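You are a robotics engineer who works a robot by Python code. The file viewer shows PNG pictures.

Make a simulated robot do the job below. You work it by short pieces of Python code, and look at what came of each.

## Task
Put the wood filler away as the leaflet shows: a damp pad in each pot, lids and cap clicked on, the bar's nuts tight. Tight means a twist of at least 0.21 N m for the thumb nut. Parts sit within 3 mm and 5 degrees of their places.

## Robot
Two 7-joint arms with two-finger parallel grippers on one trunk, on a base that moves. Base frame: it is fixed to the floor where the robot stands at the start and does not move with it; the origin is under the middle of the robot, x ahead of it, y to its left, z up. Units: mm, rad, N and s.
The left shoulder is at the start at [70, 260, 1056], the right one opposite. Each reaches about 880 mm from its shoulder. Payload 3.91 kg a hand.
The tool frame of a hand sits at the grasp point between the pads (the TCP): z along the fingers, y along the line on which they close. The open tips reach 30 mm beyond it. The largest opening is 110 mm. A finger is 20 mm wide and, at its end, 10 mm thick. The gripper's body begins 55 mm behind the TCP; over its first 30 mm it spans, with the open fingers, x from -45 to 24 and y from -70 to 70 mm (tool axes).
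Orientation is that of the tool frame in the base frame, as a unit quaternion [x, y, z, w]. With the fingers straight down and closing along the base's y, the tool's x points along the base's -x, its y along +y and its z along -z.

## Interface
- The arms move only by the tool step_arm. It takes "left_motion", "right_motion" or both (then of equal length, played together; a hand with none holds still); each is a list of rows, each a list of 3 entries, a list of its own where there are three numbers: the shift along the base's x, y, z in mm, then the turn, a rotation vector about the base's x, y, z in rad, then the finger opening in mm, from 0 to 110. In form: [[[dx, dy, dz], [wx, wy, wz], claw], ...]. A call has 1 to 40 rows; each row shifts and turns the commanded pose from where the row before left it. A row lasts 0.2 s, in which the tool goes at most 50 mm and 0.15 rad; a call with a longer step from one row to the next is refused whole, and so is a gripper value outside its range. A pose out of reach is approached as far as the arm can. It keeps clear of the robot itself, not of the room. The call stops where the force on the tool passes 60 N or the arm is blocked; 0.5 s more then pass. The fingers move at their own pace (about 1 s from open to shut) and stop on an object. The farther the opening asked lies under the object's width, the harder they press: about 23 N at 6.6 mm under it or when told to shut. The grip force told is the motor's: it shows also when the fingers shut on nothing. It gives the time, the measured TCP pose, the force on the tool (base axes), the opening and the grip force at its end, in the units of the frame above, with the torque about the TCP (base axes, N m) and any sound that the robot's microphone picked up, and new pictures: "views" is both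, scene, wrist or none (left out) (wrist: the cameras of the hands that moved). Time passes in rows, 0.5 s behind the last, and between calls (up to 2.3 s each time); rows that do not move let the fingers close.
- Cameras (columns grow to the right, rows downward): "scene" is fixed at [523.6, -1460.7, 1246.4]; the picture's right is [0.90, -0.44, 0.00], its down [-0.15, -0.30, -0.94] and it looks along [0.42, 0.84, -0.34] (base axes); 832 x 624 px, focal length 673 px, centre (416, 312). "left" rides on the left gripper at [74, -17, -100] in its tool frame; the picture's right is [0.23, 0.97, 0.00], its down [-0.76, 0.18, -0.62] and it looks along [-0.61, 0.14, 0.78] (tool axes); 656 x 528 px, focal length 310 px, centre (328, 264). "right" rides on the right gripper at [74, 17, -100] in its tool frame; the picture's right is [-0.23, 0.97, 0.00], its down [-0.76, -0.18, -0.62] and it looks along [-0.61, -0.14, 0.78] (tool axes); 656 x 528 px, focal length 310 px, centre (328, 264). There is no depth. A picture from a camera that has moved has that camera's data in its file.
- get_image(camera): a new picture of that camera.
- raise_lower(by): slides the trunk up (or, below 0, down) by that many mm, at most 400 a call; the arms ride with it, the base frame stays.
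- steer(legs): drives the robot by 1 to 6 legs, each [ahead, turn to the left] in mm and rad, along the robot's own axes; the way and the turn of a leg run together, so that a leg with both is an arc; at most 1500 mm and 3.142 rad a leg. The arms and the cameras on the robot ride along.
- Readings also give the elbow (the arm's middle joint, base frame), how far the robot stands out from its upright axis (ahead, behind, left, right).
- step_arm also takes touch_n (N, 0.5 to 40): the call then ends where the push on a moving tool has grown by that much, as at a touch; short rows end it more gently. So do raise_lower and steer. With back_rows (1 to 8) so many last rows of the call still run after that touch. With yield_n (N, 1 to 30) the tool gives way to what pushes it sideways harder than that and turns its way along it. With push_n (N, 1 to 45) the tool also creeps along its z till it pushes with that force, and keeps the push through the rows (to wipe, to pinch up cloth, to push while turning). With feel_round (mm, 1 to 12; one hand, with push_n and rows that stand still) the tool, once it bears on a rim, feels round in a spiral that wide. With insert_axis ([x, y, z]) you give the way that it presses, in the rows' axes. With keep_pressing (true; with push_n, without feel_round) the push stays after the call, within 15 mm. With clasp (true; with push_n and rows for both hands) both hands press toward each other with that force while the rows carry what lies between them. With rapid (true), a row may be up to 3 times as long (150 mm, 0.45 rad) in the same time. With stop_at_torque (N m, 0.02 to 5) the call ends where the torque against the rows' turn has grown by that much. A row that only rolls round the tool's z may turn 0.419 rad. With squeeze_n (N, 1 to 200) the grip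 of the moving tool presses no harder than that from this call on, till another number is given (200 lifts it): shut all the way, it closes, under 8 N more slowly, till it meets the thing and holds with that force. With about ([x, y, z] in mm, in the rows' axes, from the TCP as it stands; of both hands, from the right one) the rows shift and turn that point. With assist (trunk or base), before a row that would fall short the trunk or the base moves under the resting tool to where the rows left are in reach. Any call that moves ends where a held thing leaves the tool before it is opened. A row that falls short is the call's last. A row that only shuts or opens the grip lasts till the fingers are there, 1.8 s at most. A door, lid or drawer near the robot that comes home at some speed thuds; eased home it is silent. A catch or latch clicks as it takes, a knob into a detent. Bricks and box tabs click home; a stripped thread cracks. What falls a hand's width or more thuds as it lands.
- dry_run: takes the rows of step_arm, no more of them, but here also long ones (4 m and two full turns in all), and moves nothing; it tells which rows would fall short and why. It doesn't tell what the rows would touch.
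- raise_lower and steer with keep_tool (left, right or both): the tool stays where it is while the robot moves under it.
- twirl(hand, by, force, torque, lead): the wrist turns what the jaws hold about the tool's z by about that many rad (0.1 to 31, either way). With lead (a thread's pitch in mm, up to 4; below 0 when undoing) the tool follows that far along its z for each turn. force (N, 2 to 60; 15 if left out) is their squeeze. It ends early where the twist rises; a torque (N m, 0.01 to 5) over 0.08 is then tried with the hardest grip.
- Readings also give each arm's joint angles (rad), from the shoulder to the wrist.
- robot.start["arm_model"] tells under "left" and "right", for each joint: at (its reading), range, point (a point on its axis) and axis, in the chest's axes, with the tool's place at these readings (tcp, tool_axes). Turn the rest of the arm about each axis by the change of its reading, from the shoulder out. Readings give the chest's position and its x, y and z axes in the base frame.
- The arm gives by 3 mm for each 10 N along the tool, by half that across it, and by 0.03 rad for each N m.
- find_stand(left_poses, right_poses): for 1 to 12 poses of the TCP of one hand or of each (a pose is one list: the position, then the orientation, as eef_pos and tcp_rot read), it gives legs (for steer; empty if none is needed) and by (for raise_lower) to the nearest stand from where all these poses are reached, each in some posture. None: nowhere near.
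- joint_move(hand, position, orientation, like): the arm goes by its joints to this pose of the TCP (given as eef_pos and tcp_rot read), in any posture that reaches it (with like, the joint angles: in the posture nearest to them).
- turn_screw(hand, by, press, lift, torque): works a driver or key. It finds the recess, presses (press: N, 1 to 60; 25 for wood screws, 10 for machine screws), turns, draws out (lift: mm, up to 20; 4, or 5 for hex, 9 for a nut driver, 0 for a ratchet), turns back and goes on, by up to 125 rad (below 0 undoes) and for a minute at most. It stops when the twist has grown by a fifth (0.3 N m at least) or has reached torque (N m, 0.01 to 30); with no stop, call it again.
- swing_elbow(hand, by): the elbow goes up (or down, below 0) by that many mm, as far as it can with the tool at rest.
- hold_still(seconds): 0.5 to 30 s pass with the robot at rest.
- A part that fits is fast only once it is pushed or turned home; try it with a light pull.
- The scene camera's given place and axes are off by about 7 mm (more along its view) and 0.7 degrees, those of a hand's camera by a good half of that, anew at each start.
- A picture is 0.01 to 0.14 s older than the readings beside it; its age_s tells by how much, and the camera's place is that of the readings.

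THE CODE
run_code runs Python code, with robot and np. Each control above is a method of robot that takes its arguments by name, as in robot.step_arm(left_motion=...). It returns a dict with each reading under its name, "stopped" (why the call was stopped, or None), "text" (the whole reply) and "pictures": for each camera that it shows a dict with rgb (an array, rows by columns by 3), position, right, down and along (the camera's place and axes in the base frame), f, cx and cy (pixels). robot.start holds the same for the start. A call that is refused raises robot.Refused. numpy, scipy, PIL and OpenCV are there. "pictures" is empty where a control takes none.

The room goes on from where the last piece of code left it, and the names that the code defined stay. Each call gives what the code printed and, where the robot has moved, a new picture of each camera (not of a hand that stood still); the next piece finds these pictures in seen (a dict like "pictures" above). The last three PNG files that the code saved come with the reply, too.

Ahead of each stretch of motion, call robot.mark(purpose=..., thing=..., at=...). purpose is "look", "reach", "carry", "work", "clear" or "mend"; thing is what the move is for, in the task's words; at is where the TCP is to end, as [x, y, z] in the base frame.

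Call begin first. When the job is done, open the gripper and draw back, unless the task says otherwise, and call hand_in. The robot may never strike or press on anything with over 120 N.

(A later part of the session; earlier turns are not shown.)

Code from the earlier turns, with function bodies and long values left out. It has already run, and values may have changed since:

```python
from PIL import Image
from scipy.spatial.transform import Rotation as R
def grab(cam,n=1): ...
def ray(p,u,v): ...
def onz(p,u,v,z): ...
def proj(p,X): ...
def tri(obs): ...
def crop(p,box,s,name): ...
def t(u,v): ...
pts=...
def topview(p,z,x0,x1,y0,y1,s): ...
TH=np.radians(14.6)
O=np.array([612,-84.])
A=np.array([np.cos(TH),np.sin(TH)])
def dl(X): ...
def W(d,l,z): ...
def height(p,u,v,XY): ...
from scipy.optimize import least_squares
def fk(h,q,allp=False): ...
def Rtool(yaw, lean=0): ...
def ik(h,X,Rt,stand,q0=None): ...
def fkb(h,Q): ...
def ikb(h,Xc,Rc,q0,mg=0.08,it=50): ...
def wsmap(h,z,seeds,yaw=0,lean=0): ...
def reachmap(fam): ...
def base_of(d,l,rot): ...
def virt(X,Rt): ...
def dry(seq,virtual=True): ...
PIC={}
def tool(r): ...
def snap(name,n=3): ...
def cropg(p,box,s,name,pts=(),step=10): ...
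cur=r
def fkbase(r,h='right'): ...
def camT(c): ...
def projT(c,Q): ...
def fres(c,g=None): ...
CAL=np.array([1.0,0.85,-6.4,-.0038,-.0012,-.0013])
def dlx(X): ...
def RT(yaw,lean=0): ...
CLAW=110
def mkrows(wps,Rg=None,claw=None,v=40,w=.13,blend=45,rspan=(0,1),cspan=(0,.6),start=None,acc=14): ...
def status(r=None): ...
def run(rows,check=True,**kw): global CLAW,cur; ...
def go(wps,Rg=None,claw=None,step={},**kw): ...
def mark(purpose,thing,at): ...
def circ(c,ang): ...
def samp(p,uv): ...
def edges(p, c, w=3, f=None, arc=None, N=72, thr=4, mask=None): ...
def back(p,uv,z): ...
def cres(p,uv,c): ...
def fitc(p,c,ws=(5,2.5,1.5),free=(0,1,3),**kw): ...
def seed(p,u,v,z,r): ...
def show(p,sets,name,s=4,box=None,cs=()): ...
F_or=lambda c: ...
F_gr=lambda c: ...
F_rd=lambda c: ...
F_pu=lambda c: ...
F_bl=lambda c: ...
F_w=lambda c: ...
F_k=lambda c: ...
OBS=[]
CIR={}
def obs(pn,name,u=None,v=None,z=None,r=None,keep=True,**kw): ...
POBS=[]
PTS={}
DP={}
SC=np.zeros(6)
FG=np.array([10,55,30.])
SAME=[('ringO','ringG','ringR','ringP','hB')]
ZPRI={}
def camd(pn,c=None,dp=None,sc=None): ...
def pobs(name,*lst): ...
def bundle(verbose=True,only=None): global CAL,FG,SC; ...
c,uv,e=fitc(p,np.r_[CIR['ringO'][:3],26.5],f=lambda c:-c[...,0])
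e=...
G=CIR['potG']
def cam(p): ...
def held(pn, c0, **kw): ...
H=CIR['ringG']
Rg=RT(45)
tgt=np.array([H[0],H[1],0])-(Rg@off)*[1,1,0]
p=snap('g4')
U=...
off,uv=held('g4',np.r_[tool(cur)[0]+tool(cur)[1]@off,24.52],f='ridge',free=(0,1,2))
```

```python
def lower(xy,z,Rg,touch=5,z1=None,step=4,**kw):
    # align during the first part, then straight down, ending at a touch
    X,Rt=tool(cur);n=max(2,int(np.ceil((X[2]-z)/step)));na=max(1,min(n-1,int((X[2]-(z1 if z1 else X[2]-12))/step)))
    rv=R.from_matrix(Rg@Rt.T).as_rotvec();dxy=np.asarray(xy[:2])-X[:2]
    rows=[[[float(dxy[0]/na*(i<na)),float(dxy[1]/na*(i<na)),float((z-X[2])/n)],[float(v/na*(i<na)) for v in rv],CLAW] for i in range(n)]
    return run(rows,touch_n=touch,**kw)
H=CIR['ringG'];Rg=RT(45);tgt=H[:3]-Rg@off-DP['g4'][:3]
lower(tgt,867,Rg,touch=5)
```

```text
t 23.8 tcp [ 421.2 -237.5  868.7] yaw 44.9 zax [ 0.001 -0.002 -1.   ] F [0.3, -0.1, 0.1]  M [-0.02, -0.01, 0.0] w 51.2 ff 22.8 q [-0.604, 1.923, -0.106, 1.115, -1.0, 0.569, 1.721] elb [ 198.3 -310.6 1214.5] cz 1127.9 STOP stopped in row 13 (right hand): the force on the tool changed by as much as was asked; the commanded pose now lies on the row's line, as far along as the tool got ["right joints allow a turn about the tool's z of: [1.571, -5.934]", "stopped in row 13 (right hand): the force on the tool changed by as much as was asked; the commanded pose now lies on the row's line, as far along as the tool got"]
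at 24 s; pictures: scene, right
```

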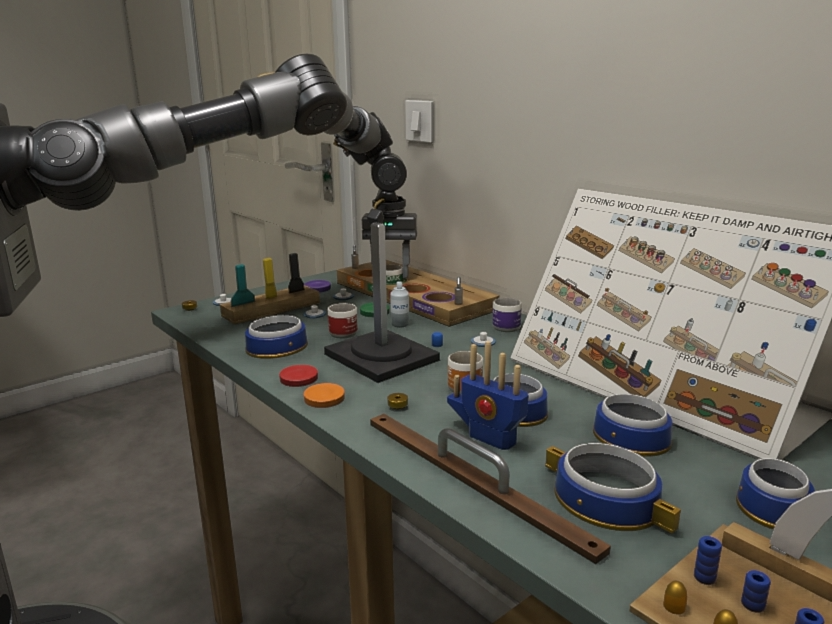

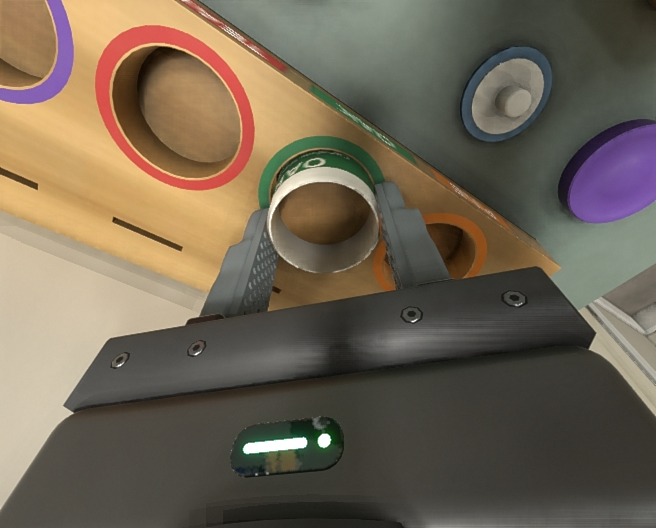

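```python
def status(r=None):
    r=cur if r is None else r
    X,Rt=tool(r);Rl=R.from_euler('z',-TH).as_matrix()@Rt
    yaw=np.degrees(np.arctan2(-Rl[0,1],Rl[1,1]))
    snd=[l for l in r['text'].split('\n') if not l.startswith(('left_','right_','t:','trunk','robot x','stands','chest','right joints allow','stopped'))]
    print('t',r['t'],'tcp',dl(X),'yaw %.1f'%yaw,'zax',np.round(Rl[:,2],3),'F',r['right_wrist_force'],r.get('right_mean force',''),'M',r['right_moment'],'w',r['right_grip_width'],'ff',r['right_finger_force'],'q',r['right_joint angles'],'elb',dl(r['right_elbow']),'cz',r['chest position'][2],('STOP '+r['stopped'][:160]) if r['stopped'] else '',snd or '')
p=snap('g5')
U=[obs('g5','ringG',f=F_gr,arc=('near',75)),obs('g5','ringR',f=F_rd),obs('g5','ringP',f=F_pu),obs('g5','pad3',f=F_bl,arc=('far',100)),obs('g5','lidP',f=F_pu,arc=('far',100))]
pobs('knob3',('g5',517.3,102.3))
U=[obs('S','ringP',f=F_pu,ws=(3,1.5,1),mask=lambda q:q[0]<452),obs('S','hB',f=F_k,ws=(2,1.5,1)),obs('S','pad3',f=F_bl,ws=(2,1.5,1),arc=('far',100),thr=3,mask=lambda q:abs(q[0]-343.3)>4),obs('S','lidP',f=F_pu,ws=(2,1.5,1),arc=('far',90))]
show(camd('S'),U,'a.png',8)
bundle()
ZT=CIR['potG'][2]-50;S=camd('S')
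Hh={'nutA':12,'nutB':12,'pad1':17,'pad2':17,'pad3':17,'pad4':17,'potG':50,'potR':50,'potP':50,'potO':50,'lidP':11,'lidG':11,'lidR':11,'lidO':11,'bottle':0,'cap':0,'postbase':25,'barL':8,'barR':8,'teal':28,'yellow':28,'black':28,'leafBL':0,'hand':0,'ring':0,'studR':32,'studL':32}
P={k:onz(S,*pts[k][:2],ZT+h) for k,h in Hh.items()}
print({k:dl(v).tolist() for k,v in P.items()})
print('post top',dl(height(S,378,225,P['postbase'])),'hand top',dl(height(S,488,342,P['hand'])),'wall',dl(onz(camd('a0'),137.5,240.5,ZT)),dl(onz(S,523.6,314.3,ZT)))
```

```text
g5 ringG [ 420.5 -239.8  829. ] r 33.19 n 29 e 0.08
g5 ringR [ 419.8 -314.5  828.9] r 33.20 n 72 e 0.10
g5 ringP [ 419.3 -389.   828.9] r 33.13 n 22 e 0.08
g5 pad3 [ 335.2 -184.   800.8] r 21.43 n 41 e 0.09
g5 lidP [327.3 -95.6 807.2] r 29.34 n 19 e 0.07
S ringP [ 418.6 -392.   828.9] r 35.70 n 49 e 0.31
S hB [ 488.2 -165.5  828.8] r 16.77 n 72 e 0.23
S pad3 [ 333.3 -184.3  800.8] r 22.32 n 19 e 0.17
S lidP [327.5 -93.  807.2] r 27.77 n 37 e 0.27
cost 112.0 CAL [ 0.8695  1.4726 -6.7219 -0.0007 -0.      0.0016] sd [0.3008 0.1848 0.7159 0.0009 0.0012 0.001 ] FG [ 9.7  54.97 30.1 ] SC [ 0.268  0.891 -2.261  0.006  0.007 -0.   ]
  hB [ 491.6 -162.3  828. ] r 17.75 sd [0.5 0.5 0.8 0.1]
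  lidP [327.5 -94.4 806.8] r 29.26 sd [0.4 0.4 0.8 0.1]
  pad1 [128.9 -44.7 800.3] r 21.51 sd [0.4 0.4 0.9 0.2]
  pad3 [ 335.1 -183.3  800.3] r 21.60 sd [0.4 0.4 0.8 0.1]
  potG [223.  -54.7 846. ] r 24.47 sd [0.3 0.4 0.9 0.1]
  ringG [ 420.9 -239.4  828.4] r 33.27 sd [0.5 0.4 0.8 0.1]
  ringO [ 421.6 -164.1  828.4] r 33.49 sd [0.4 0.4 0.8 0.1]
  ringP [ 419.4 -390.2  828.5] r 33.94 sd [0.6 0.5 0.8 0.1]
  ringR [ 420.4 -314.6  828.3] r 33.48 sd [0.5 0.4 0.8 0.1]
  knob1 [129.  -44.4 812.6] sd [0.6 0.6 1.3]
  knob3 [ 334.8 -183.7  812.8] sd [0.4 0.4 0.9]
  potGc [221.5 -56.  845.2] sd [0.5 0.5 1.3]
  rackFLbot [382.6 -91.5 795.8] sd [1.1 0.6 1.5]
  standBL [ 273.3 -121.4  828.5] sd [4.2 0.9 8.6]
  studLtip [ 419.8 -108.6  880.7] sd [1.2 0.5 1.2]
  tabFL [  0.6  10.8 790.7] sd [1.2 1.9 1.9]
{'a0': [0.3, 0.3, -0.0, 0.3, 0.2, 1.5], 'g1': [-0.2, -0.0, 0.1, -0.1, -1.3, -0.7], 'g2': [-0.2, -0.5, -0.1, 1.1, 1.1, -1.1], 'g4': [0.2, -0.1, -0.3, -1.5, -0.7, 0.2], 'g5': [-0.0, 0.4, 0.4, -0.3, -0.2, -0.2], 'r0': [-0.1, -0.1, -0.1, -0.2, 0.1, 0.1]}
{'nutA': [62.1, -32.0, 808.0], 'nutB': [108.9, -638.4, 808.0], 'pad1': [128.3, -47.7, 813.0], 'pad2': [230.8, -233.1, 813.0], 'pad3': [336.4, -181.3, 813.0], 'pad4': [371.0, -556.2, 813.0], 'potG': [221.8, -57.7, 846.0], 'potR': [214.0, -355.8, 846.0], 'potP': [454.5, -534.4, 846.0], 'potO': [219.9, -662.2, 846.0], 'lidP': [329.1, -95.1, 807.0], 'lidG': [322.2, -307.5, 807.0], 'lidR': [49.3, -470.2, 807.0], 'lidO': [41.1, -553.3, 807.0], 'bottle': [321.7, -386.5, 796.0], 'cap': [305.0, -508.6, 796.0], 'postbase': [196.8, -489.5, 821.0], 'barL': [58.0, -669.4, 804.0], 'barR': [55.8, -1006.3, 804.0], 'teal': [121.8, -150.2, 824.0], 'yellow': [180.9, -154.1, 824.0], 'black': [239.2, -154.8, 824.0], 'leafBL': [355.6, -635.3, 796.0], 'hand': [141.7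, -791.0, 796.0], 'ring': [93.7, -321.6, 796.0], 'studR': [421.5, -442.5, 828.0], 'studL': [423.2, -105.0, 828.0]}
post top [ 197.  -489.6 1020.4] hand top [ 135.8 -784.6  930. ] wall [538.9   2.1 796. ] [ 533.8 -509.   796. ]
at 24 s; pictures: a.png
```

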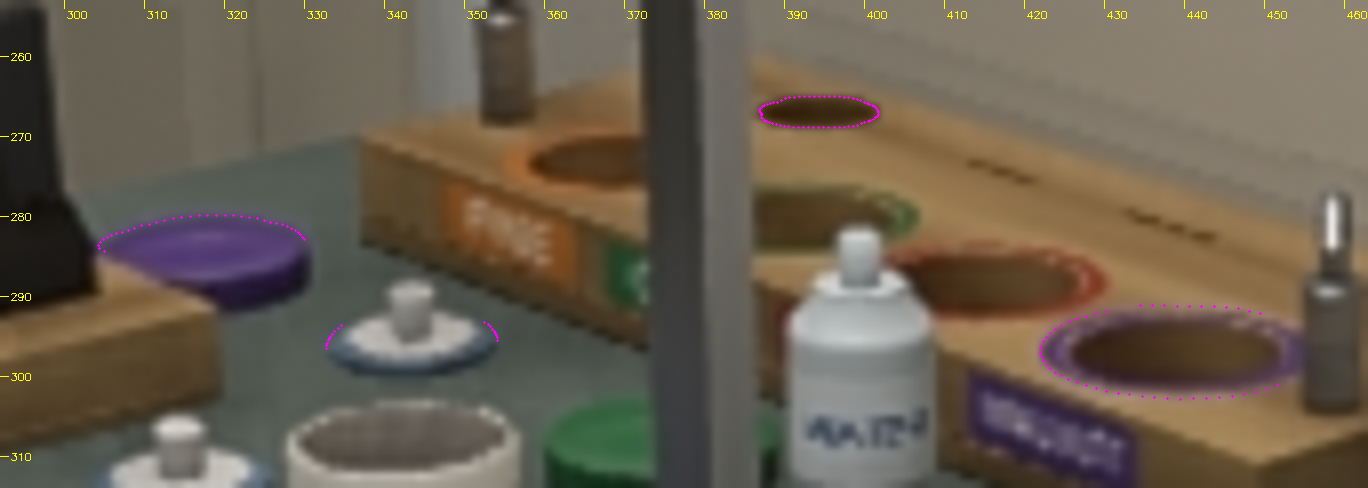

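```python
OBS[:]=[o for o in OBS if o[0]!='S']
import inspect
def bundle(verbose=True,only=None):
    global CAL,SC,FG
    pns=sorted({o[0] for o in OBS+POBS if 'r' in PIC[o[0]]});cn=sorted({o[1] for o in OBS});qn=sorted(PTS)
    x0=np.r_[CAL,FG,SC,np.concatenate([DP.get(k,np.zeros(6)) for k in pns]),np.concatenate([CIR[k] for k in cn]),np.concatenate([PTS[k] for k in qn]+[[]])]
    def un(x):
        i=15;dp={k:x[i+6*j:i+6*j+6] for j,k in enumerate(pns)};i+=6*len(pns)
        ci={k:x[i+4*j:i+4*j+4] for j,k in enumerate(cn)};i+=4*len(cn)
        return x[:6],x[6:9],x[9:15],dp,ci,{k:x[i+3*j:i+3*j+3] for j,k in enumerate(qn)}
    cache={};allp={o[0] for o in OBS+POBS};rc={}
    def f(x):
        c,fg,sc,dp,ci,pt=un(x);C={};K={}
        for k in allp:
            key=(k,c.tobytes(),dp[k].tobytes()) if k in dp else (k,sc.tobytes());K[k]=key
            if key not in cache: cache[key]=camd(k,c,dp.get(k),sc)
            C[k]=cache[key]
        res=[fres(c,fg)/.4,c[:3]/4,c[3:]/.007,(fg-[10,55,30])/[.5,.2,.5],sc[:3]/10,sc[3:]/.012]
        res+=[dp[k]/np.array([.5,.5,.5,.0015,.0015,.0015]) for k in pns]
        for pn,n,uv in OBS:
            key=(K[pn],n,ci[n].tobytes())
            if key not in rc: rc[key]=cres(C[pn],uv[::2],ci[n])/(.25*np.sqrt(max(len(uv)/2,5)/5))
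            res.append(rc[key])
        for pn,n,uv in POBS:
            if n in pt: res.append((proj(C[pn],pt[n])-uv)/.6)
            elif n in ci: res.append((proj(C[pn],ci[n][:3])-uv)/.6)
        for grp in SAME:
            g=[ci[k][2] if k in ci else pt[k][2] for k in grp if k in ci or k in pt]
            if len(g)>1: res.append((np.array(g)-np.mean(g))/.15)
        for k,(z,sd) in ZPRI.items():
            if k in ci or k in pt: res.append([((ci[k] if k in ci else pt[k])[2]-z)/sd])
        return np.concatenate(res)
    s=least_squares(f,x0,x_scale='jac',max_nfev=4)
    CAL,FG,SC,dp,ci,pt=un(s.x);DP.update(dp);CIR.update(ci);PTS.update(pt)
    sd=un(np.sqrt(np.diag(np.linalg.pinv(s.jac.T@s.jac))))
    print('cost',round(s.cost,1),'CAL',np.round(CAL,4),'SC',np.round(SC,3))
    if verbose:
        for k in cn:
            if only is None or k in only: print(' ',k,dl(CIR[k][:3]),'r %.2f'%CIR[k][3],'sd',np.round(sd[4][k],1))
        for k in qn:
            if only is None or k in only: print(' ',k,dl(PTS[k]),'sd',np.round(sd[5][k],1))
        print({k:np.round(v*[1,1,1,1e3,1e3,1e3],1).tolist() for k,v in list(dp.items()) if only is None or k in only})
del PTS['potGc'];POBS[:]=[o for o in POBS if o[1]!='potGc']
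for n,uv in {'potG':(264.6,272.5),'ringP':(438.8,297),'hB':(394.3,266.9),'pad3':(343.4,296.2),'lidP':(317.7,284)}.items(): POBS.append(('S',n,np.array(uv)))
bundle(only=['ringO','ringG','ringR','ringP','potG'])
# obstacles: upright cylinders (d,l,r,top) and boxes (d0,d1,l0,l1,top)
CYL={'post':(197,-490,15,1022),'bottle':(322,-386,17,880),'studL':(421,-108,7,882),'studR':(419,-444,7,882),'teal':(122,-150,11,900),'yellow':(181,-154,11,900),'black':(239,-155,11,900),'ring':(94,-322,62,846),
'potR':(214,-356,26,846),'potP':(454,-534,26,846),'potO':(220,-662,26,846),'potG':(421,-239,26,856),'cap':(305,-509,10,818),'ring2':(250,-750,50,846),'ring3':(160,-960,70,850)}
BOX={'wall':(537,900,-2000,2000,3000),'rack':(382,520,-460,-91,828),'base':(135,262,-552,-425,822),'stand':(92,274,-180,-121,829),'hand':(115,165,-840,-725,932)}
def sdf(Q):
    out={}
    for k,(d,l,r,top) in CYL.items():
        a=np.hypot(Q[:,0]-d,Q[:,1]-l)-r;b_=Q[:,2]-top;out[k]=np.hypot(np.maximum(a,0),np.maximum(b_,0))+np.minimum(np.maximum(a,b_),0)
    for k,(d0,d1,l0,l1,top) in BOX.items():
        e=np.c_[np.maximum(d0-Q[:,0],Q[:,0]-d1),np.maximum(l0-Q[:,1],Q[:,1]-l1),Q[:,2]-top];out[k]=np.linalg.norm(np.maximum(e,0),axis=1)+np.minimum(e.max(1),0)
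    e=np.c_[((Q[:,0]-356)*-.866+(Q[:,2]-796)*.5),Q[:,1]+635,Q[:,2]-1066];out['leaflet']=np.linalg.norm(np.maximum(e,0),axis=1)+np.minimum(e.max(1),0)
    return out
def boxp(x0,x1,y0,y1,z0,z1,s=12):
    g=[np.linspace(a,b_,max(2,int(abs(b_-a)/s)+1)) for a,b_ in((x0,x1),(y0,y1),(z0,z1))];return np.stack(np.meshgrid(*g),-1).reshape(-1,3)
def hand_pts(w):
    f=[boxp(-10,10,sg*w/2,sg*(w/2+10),8,30,7) for sg in(1,-1)]+[boxp(-10,10,sg*w/2,sg*(w/2+17),-45,8) for sg in(1,-1)]+[boxp(-13,13,sg*w/2,sg*(w/2+20),-55,-45) for sg in(1,-1)]
    return {'fing':np.concatenate(f),'body':np.r_[boxp(-25,25,-73,73,-105,-55),boxp(-48,-25,-60,60,-105,-62)],'cam':boxp(55,97,-5,42,-130,-85)}
Rtab=R.from_euler('z',TH).as_matrix()
def clear(rows,w=None,load=None,skip=(),lim=25,quiet=False):
    X,Rt=tool(cur);q=np.array(cur['right_joint angles']);C=np.array(cur['chest axes']).T;cp=np.array(cur['chest position']);best={}
    for sh,rv,cl in rows:
        for k in range(2):
            X=X+np.array(sh)/2;Rt=R.from_rotvec(np.array(rv)/2).as_matrix()@Rt
            parts=hand_pts(w if w else max(cl,cur['right_grip_width']) if cl==0 else cl)
            if load is not None: parts['load']=load
            parts={n:(v@Rt.T+X,0) for n,v in parts.items()}
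            if k:
                q=ikb('right',((X-cp)@C)[None],(C.T@Rt)[None],q,mg=0.0,it=6)[0][0];ps=fkb('right',q[None])[2][0]@C.T+cp
                parts['wrist']=(np.linspace(X-110*Rt[:,2],ps[5],5),45);parts['forearm']=(np.r_[np.linspace(ps[5],ps[4],4),np.linspace(ps[4],ps[3],10)],52);parts['upper']=(np.linspace(ps[3],ps[1],12),58)
            for n,(v,rad) in parts.items():
                for o,dv in sdf((v-[*O,0])@Rtab).items():
                    if o not in skip: best[(n,o)]=min(best.get((n,o),1e9),dv.min()-rad)
    bad={k:round(v) for k,v in best.items() if v<lim}
    if not quiet: print('clear',bad,'q end',np.round(q,2),'elb',dl(ps[3]))
    return min(best.values())
def go(wps,Rg=None,claw=None,step={},load=None,skip=(),need=4,w_=None,pre=[],**kw):
    rows=pre+mkrows(wps,Rg,claw,**kw)
    if clear(rows,w=w_,load=load,skip=skip)<need: raise RuntimeError('too near')
    return run(rows,**step)
def grip(w): return run([[[0,0,0],[0,0,0],w]],check=False)
def here(dz=0): return tool(cur)[0]+[0,0,dz]
mark('clear','green pot',here(70));grip(72)
mark('reach','red pot',W(214,-356,859))
go([here(75),W(214,-356,945),W(214,-356,925)],RT(45),skip=['potG'])
p=snap('r1')
```

```text
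cost 42.8 CAL [ 1.0789  1.4393 -6.5475 -0.0011 -0.0019  0.0016] SC [2.104 0.831 1.575 0.005 0.01  0.001]
  potG [223.  -54.7 846.2] r 24.46 sd [0.3 0.4 0.9 0.1]
  ringG [ 420.8 -239.2  828.7] r 33.22 sd [0.5 0.4 0.8 0.1]
  ringO [ 421.6 -164.1  828.7] r 33.51 sd [0.4 0.4 0.8 0.1]
  ringP [ 419.5 -389.   828.6] r 33.34 sd [0.6 0.6 0.8 0.2]
  ringR [ 420.2 -314.2  828.6] r 33.33 sd [0.5 0.4 0.8 0.1]
{}
t 24.4 tcp [ 420.7 -238.   868.9] yaw 44.9 zax [ 0.001 -0.002 -1.   ] F [-0.3, -0.7, 0.7] [-0.06, -0.22, -0.45] M [-0.02, 0.0, -0.01] w 72.2 ff 0.1 q [-0.599, 1.922, -0.11, 1.117, -1.002, 0.565, 1.719] elb [ 194.3 -312.8 1214.4] cz 1128.0  
clear {('fing', 'rack'): 18} q end [ 0.82  2.22 -1.2   2.08 -1.13  0.25  1.91] elb [  56.6 -513.3 1278.3]
t 26.9 tcp [ 213.2 -355.8  926.9] yaw 44.9 zax [ 0.001 -0.002 -1.   ] F [-0.1, -0.5, 0.8]  M [-0.03, 0.0, 0.0] w 72.2 ff 0.0 q [0.675, 2.264, -1.19, 2.093, -0.99, 0.272, 1.932] elb [  55.9 -496.1 1303.3] cz 1128.1
at 27 s; pictures: scene, right
```

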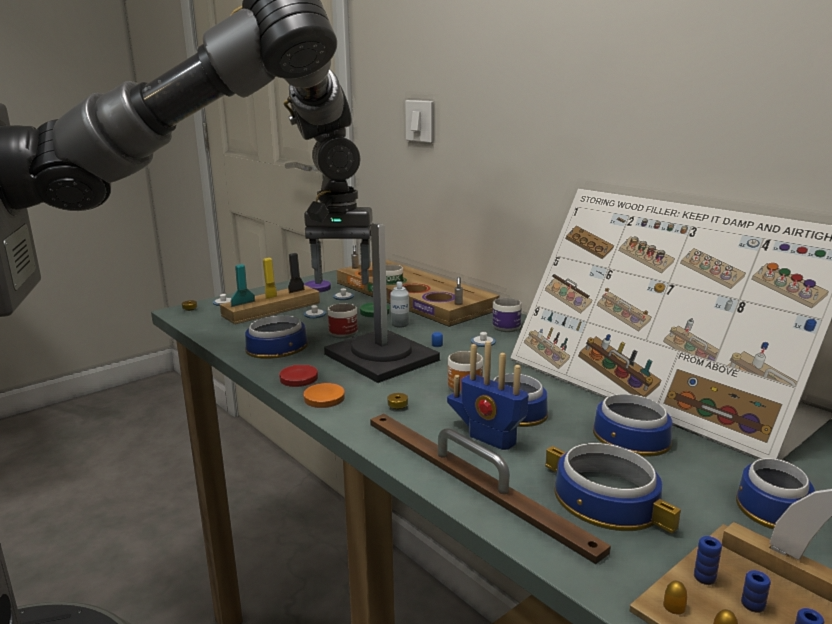

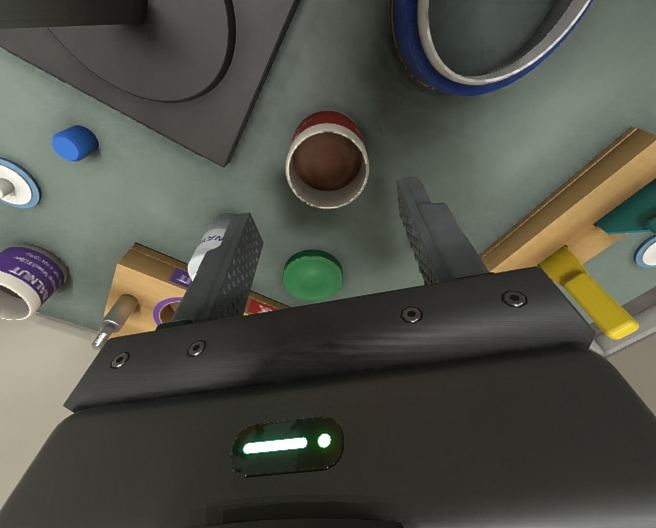

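```python
SAME.append(('potG','potR','potP','potO'));SAME.append(('lidP','lidG','lidR','lidO'))
obs('r1','potR',327.5,170,846.2,24.46,f='ridge');obs('r1','lidG',312.8,278,807,29.3,f=F_gr,arc=('far',100))
Gp=CIR['potR'];print(dl(Gp[:3]))
mark('reach','red pot',[*Gp[:2],859])
go([[*Gp[:2],895],[*Gp[:2],859]],RT(45),v=25,skip=['potR'])
p=snap('r2');obs('r2','potR',f='ridge');grip(0);p=snap('r3')
off,uv=held('r3',np.r_[CIR['potR'][:3],24.52],f='ridge',free=(0,1,2))
def cylp(r,z0,z1):
    a=np.linspace(0,6.28,16);return np.array([[r*np.cos(t_),r*np.sin(t_),z] for t_ in a for z in np.linspace(z0,z1,4)])
POT=cylp(26,13,63);del CYL['potR']
H=CIR['ringR'];Rg=RT(45);tgt=(H[:3]-Rg@off)*[1,1,0]
mark('carry','red pot',tgt+[0,0,869])
go([here(85),W(330,-300,945),tgt+[0,0,935],tgt+[0,0,908]],Rg,load=POT,w_=52)
p=snap('r4')
U=[obs('r4','ringR',f=F_rd,arc=('near',80)),obs('r4','ringP',f=F_pu)]
off,uv=held('r4',np.r_[here()+tool(cur)[1]@off,24.52],f='ridge',free=(0,1,2))
```

```text
r1 potR [ 212.  -355.6  846.2] r 24.68 n 69 e 0.22
r1 lidG [ 325.9 -302.5  807. ] r 29.16 n 41 e 0.12
[ 212.  -355.6  846.2]
clear {('fing', 'ring'): 13} q end [ 0.72  2.15 -1.38  2.07 -0.89  0.12  1.92] elb [  83.6 -494.8 1267.4]
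t 28.3 tcp [ 212.4 -356.1  857.5] yaw 44.9 zax [ 0.001 -0.002 -1.   ] F [0.3, 0.5, 0.1]  M [-0.01, 0.0, 0.01] w 72.2 ff 0.0 q [0.716, 2.145, -1.377, 2.07, -0.885, 0.122, 1.927] elb [  84.1 -493.2 1265.2] cz 1128.1  
r2 potR [ 212.7 -355.5  846.2] r 24.54 n 66 e 0.27
t 29.3 tcp [ 212.4 -355.7  857.4] yaw 44.9 zax [-0.007  0.002 -1.   ] F [-1.1, 0.4, 1.4] [0.2, -0.23, 0.62] M [0.01, -0.02, 0.0] w 51.4 ff 23.0 q [0.717, 2.145, -1.377, 2.065, -0.883, 0.133, 1.923] elb [  84.1 -493.2 1265.2] cz 1128.1  
held [-0.62 -0.56 11.29] r 24.52 e 0.28 n 58
clear {('fing', 'ring'): 22, ('load', 'potG'): 24, ('load', 'rack'): 17} q end [-0.2   1.9  -0.46  1.08 -1.11  0.6   1.52] elb [ 179.8 -358.2 1231. ]
t 31.9 tcp [ 419.5 -313.8  907.6] yaw 44.9 zax [ 0.005  0.003 -1.   ] F [0.5, 0.2, -2.0]  M [-0.02, 0.0, 0.02] w 51.4 ff 22.8 q [-0.19, 1.909, -0.478, 1.093, -1.089, 0.597, 1.534] elb [ 179.3 -359.5 1231.6] cz 1128.1  
r4 ringR [ 418.9 -314.1  828.6] r 33.41 n 33 e 0.06
r4 ringP [ 418.2 -389.2  828.6] r 33.46 n 72 e 0.08
held [-0.28 -0.42 10.67] r 24.52 e 0.27 n 62
at 32 s; pictures: scene, right
```

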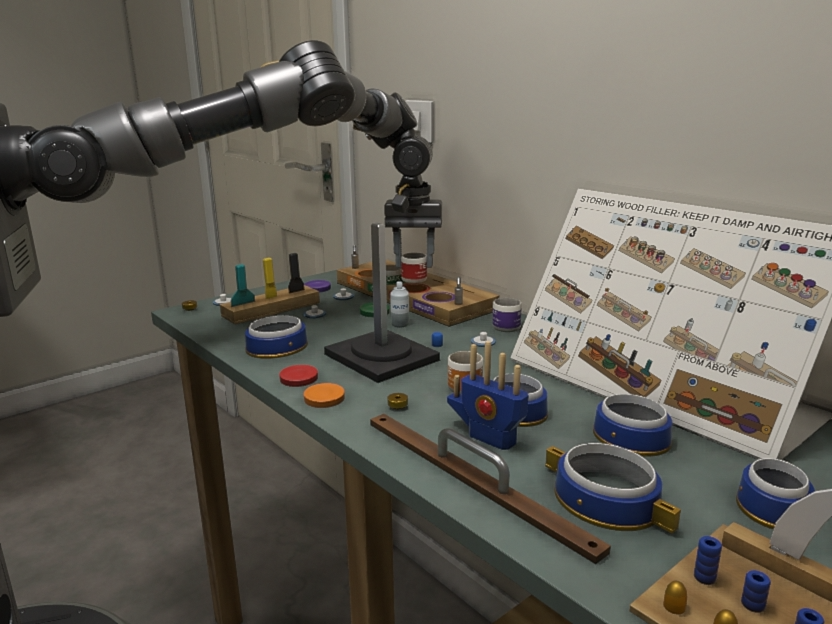

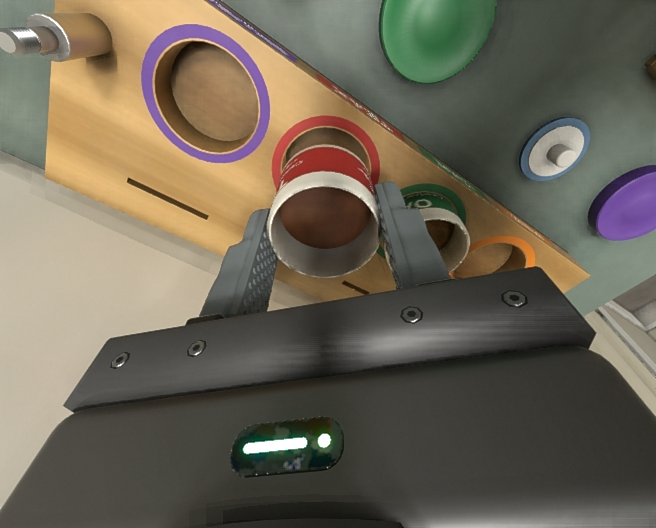

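```python
def local(pn,name):
    # place of a circle as this very picture (and its pose reading) sees it
    p=camd(pn,dp=np.zeros(6));uv=[o[2] for o in OBS if o[:2]==(pn,name)][0];c=CIR[name].copy()
    def f(x): return cres(p,uv,np.r_[x,c[2:]])
    c[:2]=least_squares(f,c[:2]).x;return c
H=local('r4','ringR');print(dl(H[:3]));tgt=H[:3]-Rg@off
lower(tgt,864.5,Rg,touch=5,z1=898)
p=snap('r5')
```

```text
[ 418.8 -314.1  828.6]
t 34.9 tcp [ 419.2 -313.8  867.8] yaw 45.4 zax [-0.001 -0.002 -1.   ] F [0.1, -0.9, -0.7]  M [0.01, 0.01, 0.0] w 51.4 ff 23.1 q [-0.262, 1.847, -0.433, 1.086, -1.044, 0.552, 1.543] elb [ 185.8 -360.5 1206.9] cz 1128.0 STOP stopped in row 11 (right hand): the force on the tool changed by as much as was asked; the commanded pose now lies on the row's line, as far along as the tool g
at 35 s; pictures: scene, right
```

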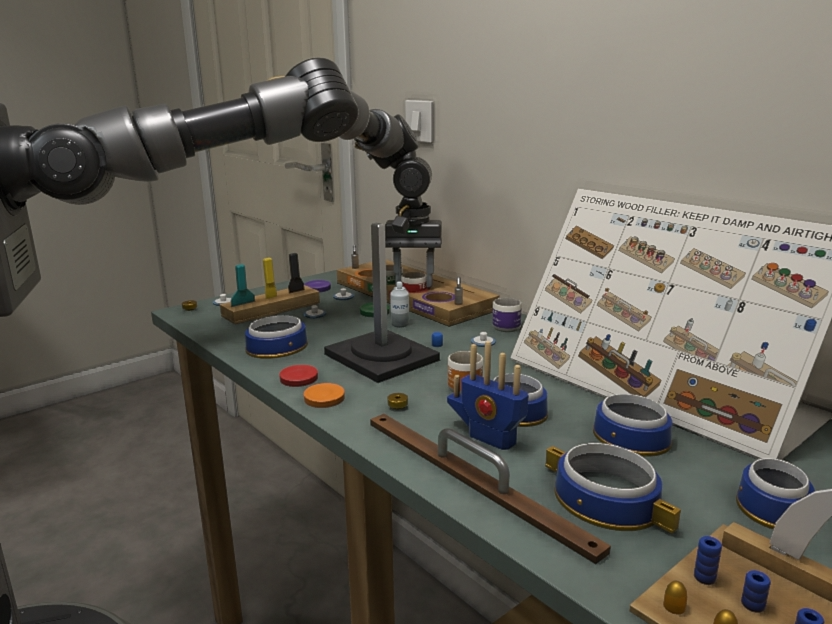

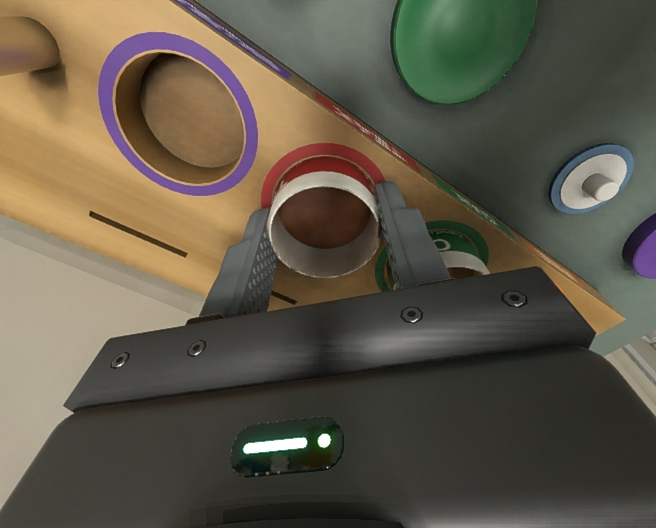

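```python
CYL['potR']=(420,-314,26,856)
a=camd('r1');print('potP',dl(onz(a,8,300,846)))
for yw,ln in [(20,0),(20,10),(10,12),(30,15),(20,20)]:
    Rg=RT(yw,ln);pot=W(454,-534,846)
    tcp=pot+[0,0,-17]-Rg[:,2]*30+[0,0,10*np.sin(np.radians(ln))]
    rows=mkrows([here(70),tcp*[1,1,0]+[0,0,940],tcp],Rg,claw=72,rspan=(.1,.75))
    print(yw,ln,dl(tcp),robot.dry_run(right_motion=rows)['text'][:120]);clear(rows,skip=['potR','potP','rack'],lim=60)
```

```text
potP [ 450.4 -528.5  846. ]
20 0 [ 454. -534.  859.] every row is in reach
clear {('fing', 'studR'): 27, ('fing', 'potG'): 19, ('fing', 'wall'): 52, ('fing', 'leaflet'): 44, ('body', 'studR'): 36, ('body', 'wall'): 17, ('body', 'leaflet'): 24, ('wrist', 'wall'): 38, ('wrist', 'leaflet'): 56, ('forearm', 'post'): 43, ('forearm', 'wall'): 31, ('forearm', 'leaflet'): 58, ('upper', 'post'): 55} q end [-0.7   1.6  -0.84  0.31 -0.11  1.28  2.27] elb [ 177.9 -402.2 1106.9]
20 10 [ 449.1 -535.8  860.3] every row is in reach
clear {('fing', 'studR'): 26, ('fing', 'potG'): 19, ('fing', 'wall'): 58, ('fing', 'leaflet'): 39, ('body', 'studR'): 38, ('body', 'wall'): 33, ('body', 'leaflet'): 17, ('wrist', 'leaflet'): 50, ('forearm', 'post'): 53, ('upper', 'post'): 60} q end [ 0.33  1.59 -1.33  0.26 -0.91  1.    1.46] elb [ 179.9 -398.  1109.8]
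10 12 [ 447.9 -535.1  860.4] every row is in reach
clear {('fing', 'studR'): 26, ('fing', 'potG'): 19, ('fing', 'leaflet'): 41, ('body', 'studR'): 34, ('body', 'wall'): 41, ('body', 'leaflet'): 22, ('wrist', 'leaflet'): 54} q end [ 0.91  1.69 -1.65  0.45 -1.01  0.71  1.55] elb [ 168.2 -423.3 1135.7]
30 15 [ 447.3 -537.9  860.6] every row is in reach
clear {('fing', 'studR'): 26, ('fing', 'potG'): 19, ('fing', 'wall'): 52, ('fing', 'leaflet'): 35, ('body', 'studR'): 43, ('body', 'wall'): 33, ('body', 'leaflet'): 10, ('wrist', 'leaflet'): 42, ('forearm', 'post'): 56, ('forearm', 'leaflet'): 57} q end [ 0.99  1.74 -1.81  0.51 -0.84  0.84  1.33] elb [ 158.7 -440.  1140.6]
20 20 [ 444.4 -537.5  860.6] every row is in reach
clear {('fing', 'studR'): 25, ('fing', 'potG'): 19, ('fing', 'wall'): 58, ('fing', 'leaflet'): 34, ('body', 'studR'): 40, ('body', 'wall'): 41, ('body', 'leaflet'): 13, ('wrist', 'leaflet'): 48} q end [ 1.12  1.9  -1.79  0.82 -0.75  0.57  1.58] elb [ 126.3 -484.2 1163.1]
at 35 s; pictures: scene
```

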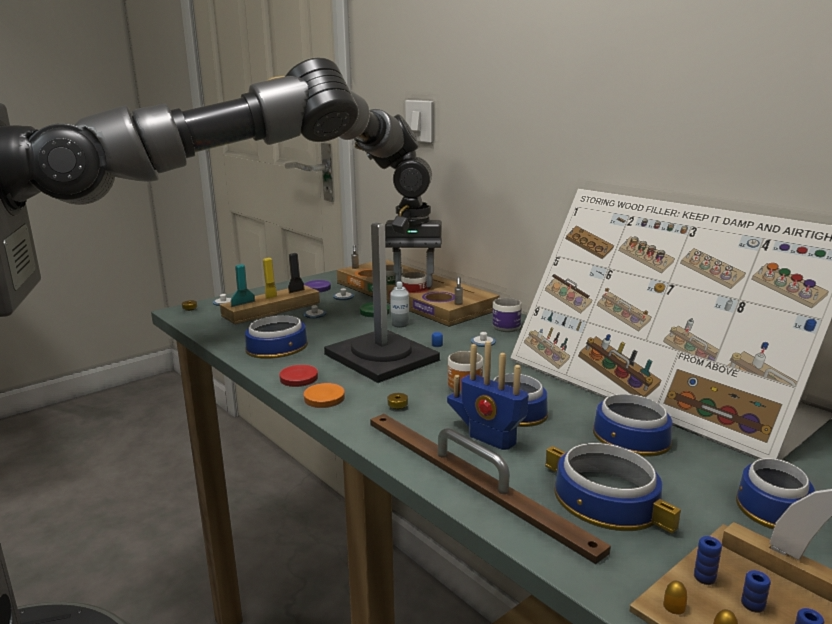

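```python
S=camd('S')
def onwall(p,u,v,d):
    o,dv=ray(p,u,v);s=(d-(o[:2]-O)@A)/(dv[:2]@A);return o+s*dv
print('switch',dl(onwall(S,405,99,535)),dl(onwall(S,434,145,535)))
_sdf=sdf
sw0,sw1=dl(onwall(S,405,99,535)),dl(onwall(S,434,145,535))
def sdf(Q):
    out=_sdf(Q);e=np.c_[515-Q[:,0],np.maximum(sw1[1]-10-Q[:,1],Q[:,1]-sw0[1]-10),np.maximum(sw1[2]-5-Q[:,2],Q[:,2]-sw0[2]-5)]
    out['switch']=np.linalg.norm(np.maximum(e,0),axis=1)+np.minimum(e.max(1),0);return out
Rg=RT(10,14)
def tcp_for(tip,Rg): return np.asarray(tip)-Rg[:,2]*30
tcp=tcp_for(W(451,-530,830),Rg)
mark('clear','red pot',here(70));grip(72)
mark('reach','purple pot',tcp)
go([here(75),tcp*[1,1,0]+[0,0,945],tcp*[1,1,0]+[0,0,915]],Rg,rspan=(.15,.9),skip=['potR'])
p=snap('p1')
```

```text
switch [ 535.  -156.8 1190.1] [ 535.  -248.4 1100.9]
t 35.5 tcp [ 419.  -314.3  866. ] yaw 45.4 zax [-0.003 -0.003 -1.   ] F [-0.6, 0.7, 0.9] [-0.04, -0.2, -0.52] M [0.01, 0.02, 0.01] w 72.3 ff 0.1 q [-0.262, 1.847, -0.433, 1.087, -1.044, 0.548, 1.545] elb [ 185.8 -360.5 1206.9] cz 1128.1  
clear {('fing', 'potG'): 19, ('fing', 'rack'): 15} q end [ 0.75  1.86 -1.39  0.68 -1.03  0.62  1.62] elb [ 146.1 -451.2 1188.4]
t 37.9 tcp [ 443.1 -531.2  917.3] yaw 9.9 zax [ 0.24   0.046 -0.97 ] F [-0.4, 0.0, 0.5]  M [0.02, -0.01, 0.01] w 72.3 ff 0.1 q [0.749, 1.861, -1.379, 0.679, -1.04, 0.618, 1.609] elb [ 145.8 -452.7 1189.3] cz 1128.1
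at 38 s; pictures: scene, right
```

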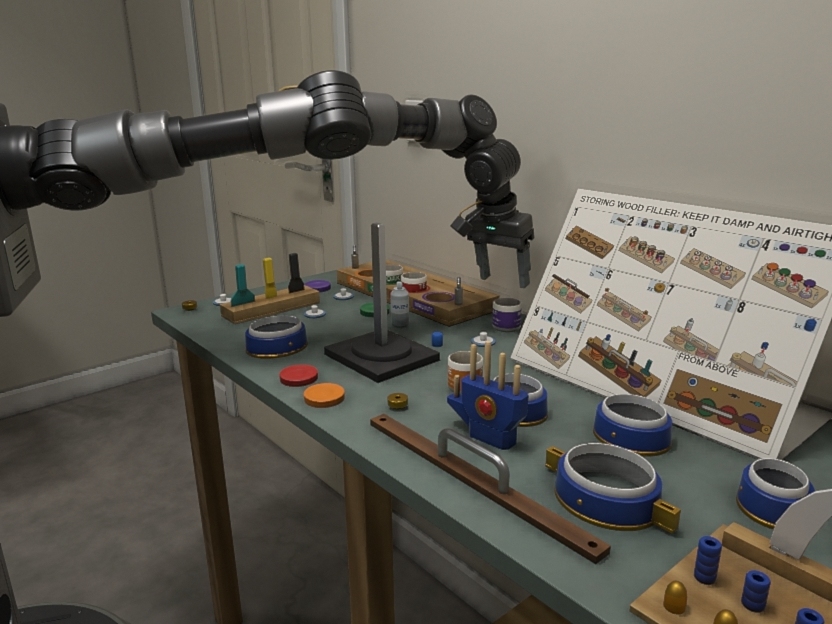

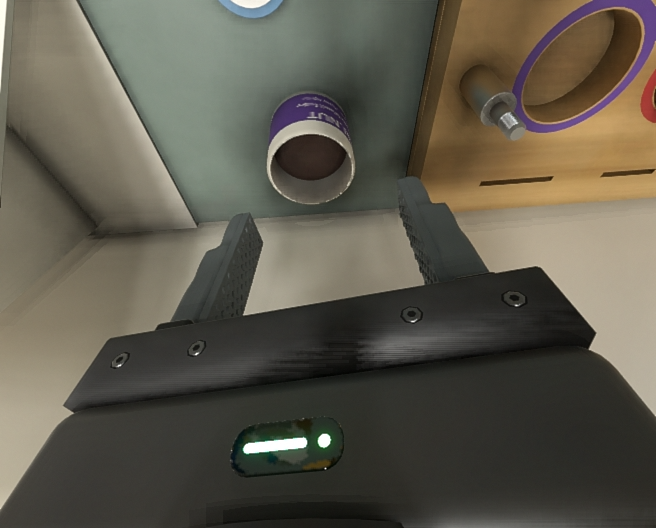

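```python
obs('p1','potP',311,168,846.2,24.5,f='ridge');obs('p1','ringP',f=F_pu,mask=lambda q:q[0]>528)
a=camd('p1');print('wall',dl(onz(a,300,216,796)),'leaflet',dl(onz(a,198,226,796)),dl(onz(a,75,5,796)))
Gp=CIR['potP'];Rg=RT(10,14);tcp=tcp_for([*Gp[:2],830],Rg)
mark('reach','purple pot',tcp)
go([tcp+[0,0,30],tcp],Rg,v=25,skip=['potP'])
p=snap('p2');obs('p2','potP',f='ridge');grip(0);p=snap('p3')
off,uv=held('p3',np.r_[CIR['potP'][:3],24.52],f='ridge',free=(0,1,2))
X,Rt=tool(cur);POTL=(np.array([[26*np.cos(t_),26*np.sin(t_),-z] for t_ in np.linspace(0,6.28,16) for z in (0,25,50)])@Rt)+off;del CYL['potP']
H=CIR['ringP'];Rg=R.from_euler('z',np.radians(35)).as_matrix()@Rt;tgt=(H[:3]-Rg@off)*[1,1,0]
mark('carry','purple pot',tgt+[0,0,869])
go([here(105),tgt+[0,0,965],tgt+[0,0,908]],Rg,load=POTL,w_=52,rspan=(.2,.9),blend=35)
p=snap('p4')
U=[obs('p4','ringP',f=F_pu,arc=('near',75))]
off,uv=held('p4',np.r_[here()+tool(cur)[1]@off,24.52],f='ridge',free=(0,1,2))
show(camd('p4'),U+[uv],'a.png',4)
```

```text
p1 potP [ 455.  -536.1  846.2] r 24.58 n 70 e 0.22
p1 ringP [ 419.2 -388.7  828.6] r 33.62 n 36 e 0.06
wall [ 536.5 -552.8  796. ] leaflet [ 538.7 -646.   796. ] [ 380.5 -647.2  796. ]
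clear {('body', 'leaflet'): 19} q end [ 1.    1.77 -1.71  0.6  -0.92  0.63  1.64] elb [ 154.4 -445.9 1149.1]
t 39.3 tcp [ 447.7 -537.1  856.7] yaw 9.8 zax [ 0.242  0.034 -0.97 ] F [0.1, -0.1, 0.0]  M [0.01, -0.01, -0.01] w 72.3 ff 0.0 q [1.002, 1.778, -1.695, 0.623, -0.927, 0.607, 1.641] elb [ 154.3 -448.7 1148.8] cz 1128.1  
p2 potP [ 453.9 -536.3  846.2] r 24.26 n 57 e 0.27
t 40.5 tcp [ 447.4 -537.2  856.8] yaw 9.9 zax [ 0.242  0.032 -0.97 ] F [-0.1, 0.1, 1.1] [-0.15, -0.01, 0.35] M [0.01, -0.05, 0.0] w 50.5 ff 23.2 q [1.0, 1.778, -1.693, 0.625, -0.929, 0.604, 1.639] elb [ 154.3 -448.7 1148.8] cz 1128.1  
held [-4.19 -0.61 13.08] r 24.52 e 0.23 n 55
clear {('fing', 'studR'): 21, ('body', 'leaflet'): 20, ('load', 'studR'): 14, ('load', 'potR'): 23, ('load', 'rack'): 18} q end [ 0.78  1.95 -1.24  1.22 -1.    0.43  1.4 ] elb [ 127.8 -468.4 1214.6]
t 43.0 tcp [ 414.2 -393.5  908.8] yaw 44.8 zax [ 0.175  0.167 -0.97 ] F [-0.1, -0.4, -0.8]  M [0.0, -0.03, 0.01] w 50.5 ff 22.8 q [0.682, 1.965, -1.218, 1.23, -0.929, 0.49, 1.447] elb [ 129.9 -461.9 1226.4] cz 1126.6  
p4 ringP [ 419.  -388.9  828.6] r 33.38 n 31 e 0.07
held [-3.91 -0.59 12.4 ] r 24.52 e 0.30 n 55
at 43 s; pictures: scene, right, a.png
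```

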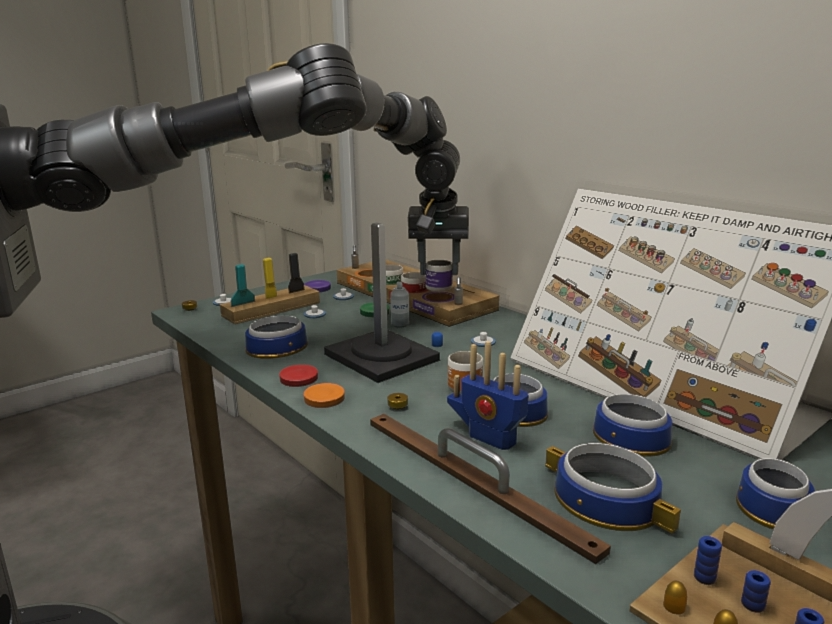

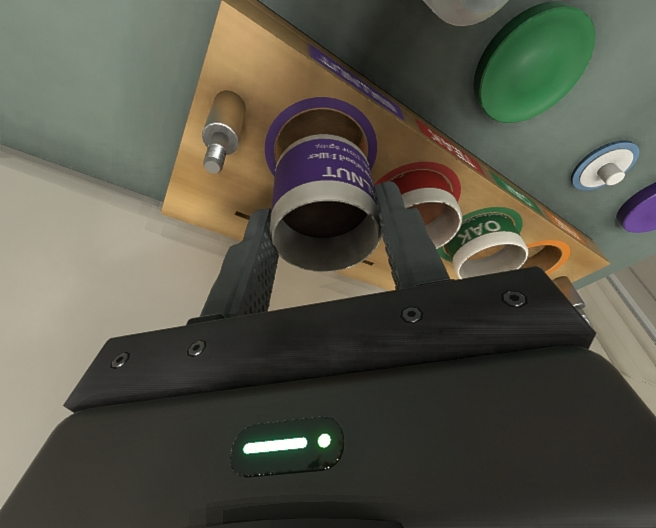

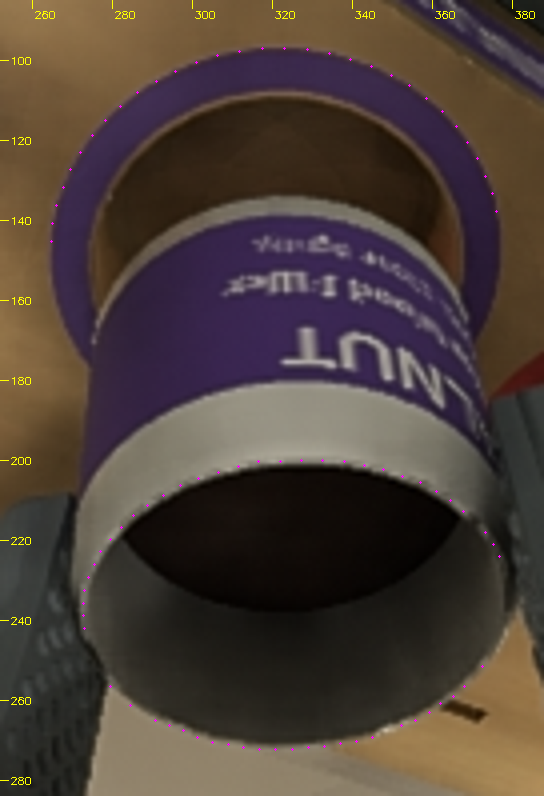

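```python
X,Rt=tool(cur);top=X+Rt@off
c,uv,e=fitc(camd('p4'),np.r_[top-[0,0,49],25],f=F_w,arc=('near',60),free=(0,1));print('foot',dl(c[:3]),'top',dl(top),e)
H=local('p4','ringP');tgt=H[:3]-Rg@off
lower(tgt,863.5,Rg,touch=5,z1=898)
p=snap('p5')
```

```text
foot [ 419.4 -389.   848.7] top [ 419.5 -389.2  897.7] 0.38764493962728375
t 46.2 tcp [ 415.2 -393.1  868.8] yaw 45.2 zax [ 0.178  0.162 -0.971] F [0.3, -0.7, -0.2]  M [0.01, 0.02, 0.0] w 50.5 ff 22.7 q [0.752, 1.918, -1.353, 1.234, -0.838, 0.449, 1.464] elb [ 133.5 -462.9 1204.5] cz 1126.6 STOP stopped in row 12 (right hand): the force on the tool changed by as much as was asked; the commanded pose now lies on the row's line, as far along as the tool g
at 46 s; pictures: scene, right
```

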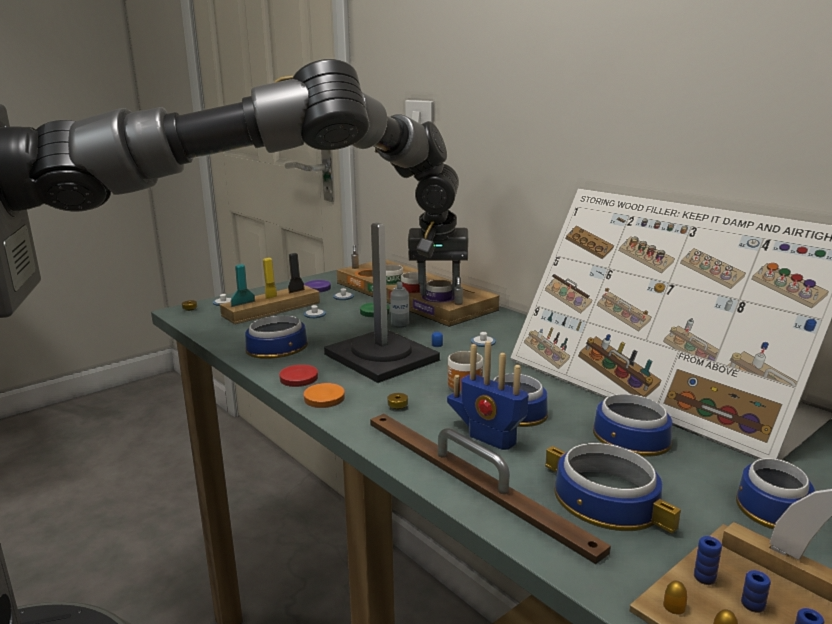

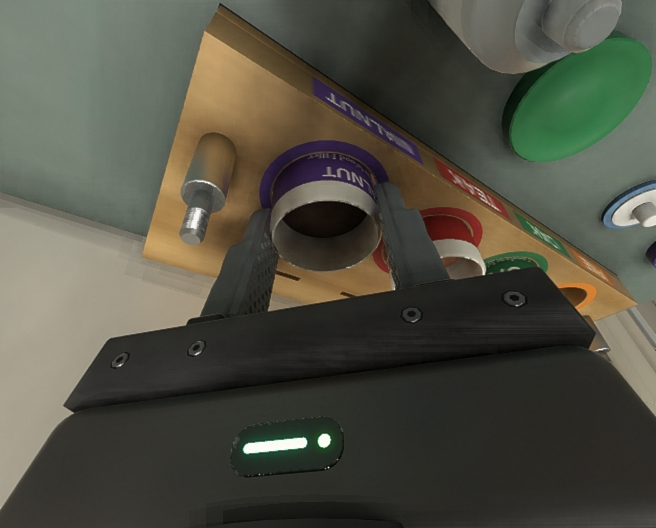

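```python
CYL['potP']=(419,-389,26,856)
mark('clear','purple pot',here(70));grip(68)
mark('reach','orange pot',W(220,-662,859))
go([here(85),W(360,-560,965),W(222,-662,955),W(220,-662,925)],RT(35),claw=72,cspan=(.25,1),rspan=(.1,.6),skip=['potP'],blend=60)
p=snap('o1')
```

```text
t 46.7 tcp [ 413.5 -394.1  868.6] yaw 45.2 zax [ 0.178  0.162 -0.971] F [0.0, -0.1, 0.1] [0.01, 0.22, 0.31] M [0.0, 0.04, -0.01] w 67.8 ff 0.1 q [0.757, 1.922, -1.358, 1.243, -0.834, 0.445, 1.468] elb [ 133.5 -460.4 1206.5] cz 1126.6  
clear {('fing', 'studR'): 14, ('fing', 'potR'): 19, ('fing', 'rack'): 15} q end [ 0.95  2.36 -1.81  1.27 -1.    0.6   1.13] elb [   3.8 -556.1 1264.6]
t 49.9 tcp [ 220.7 -661.2  925.8] yaw 35.0 zax [-0.     0.002 -1.   ] F [-0.3, 1.3, -0.5]  M [-0.01, 0.01, 0.01] w 71.6 ff 0.0 q [0.956, 2.36, -1.799, 1.272, -1.016, 0.6, 1.117] elb [   2.  -555.1 1264.1] cz 1126.6
at 50 s; pictures: scene, right
```

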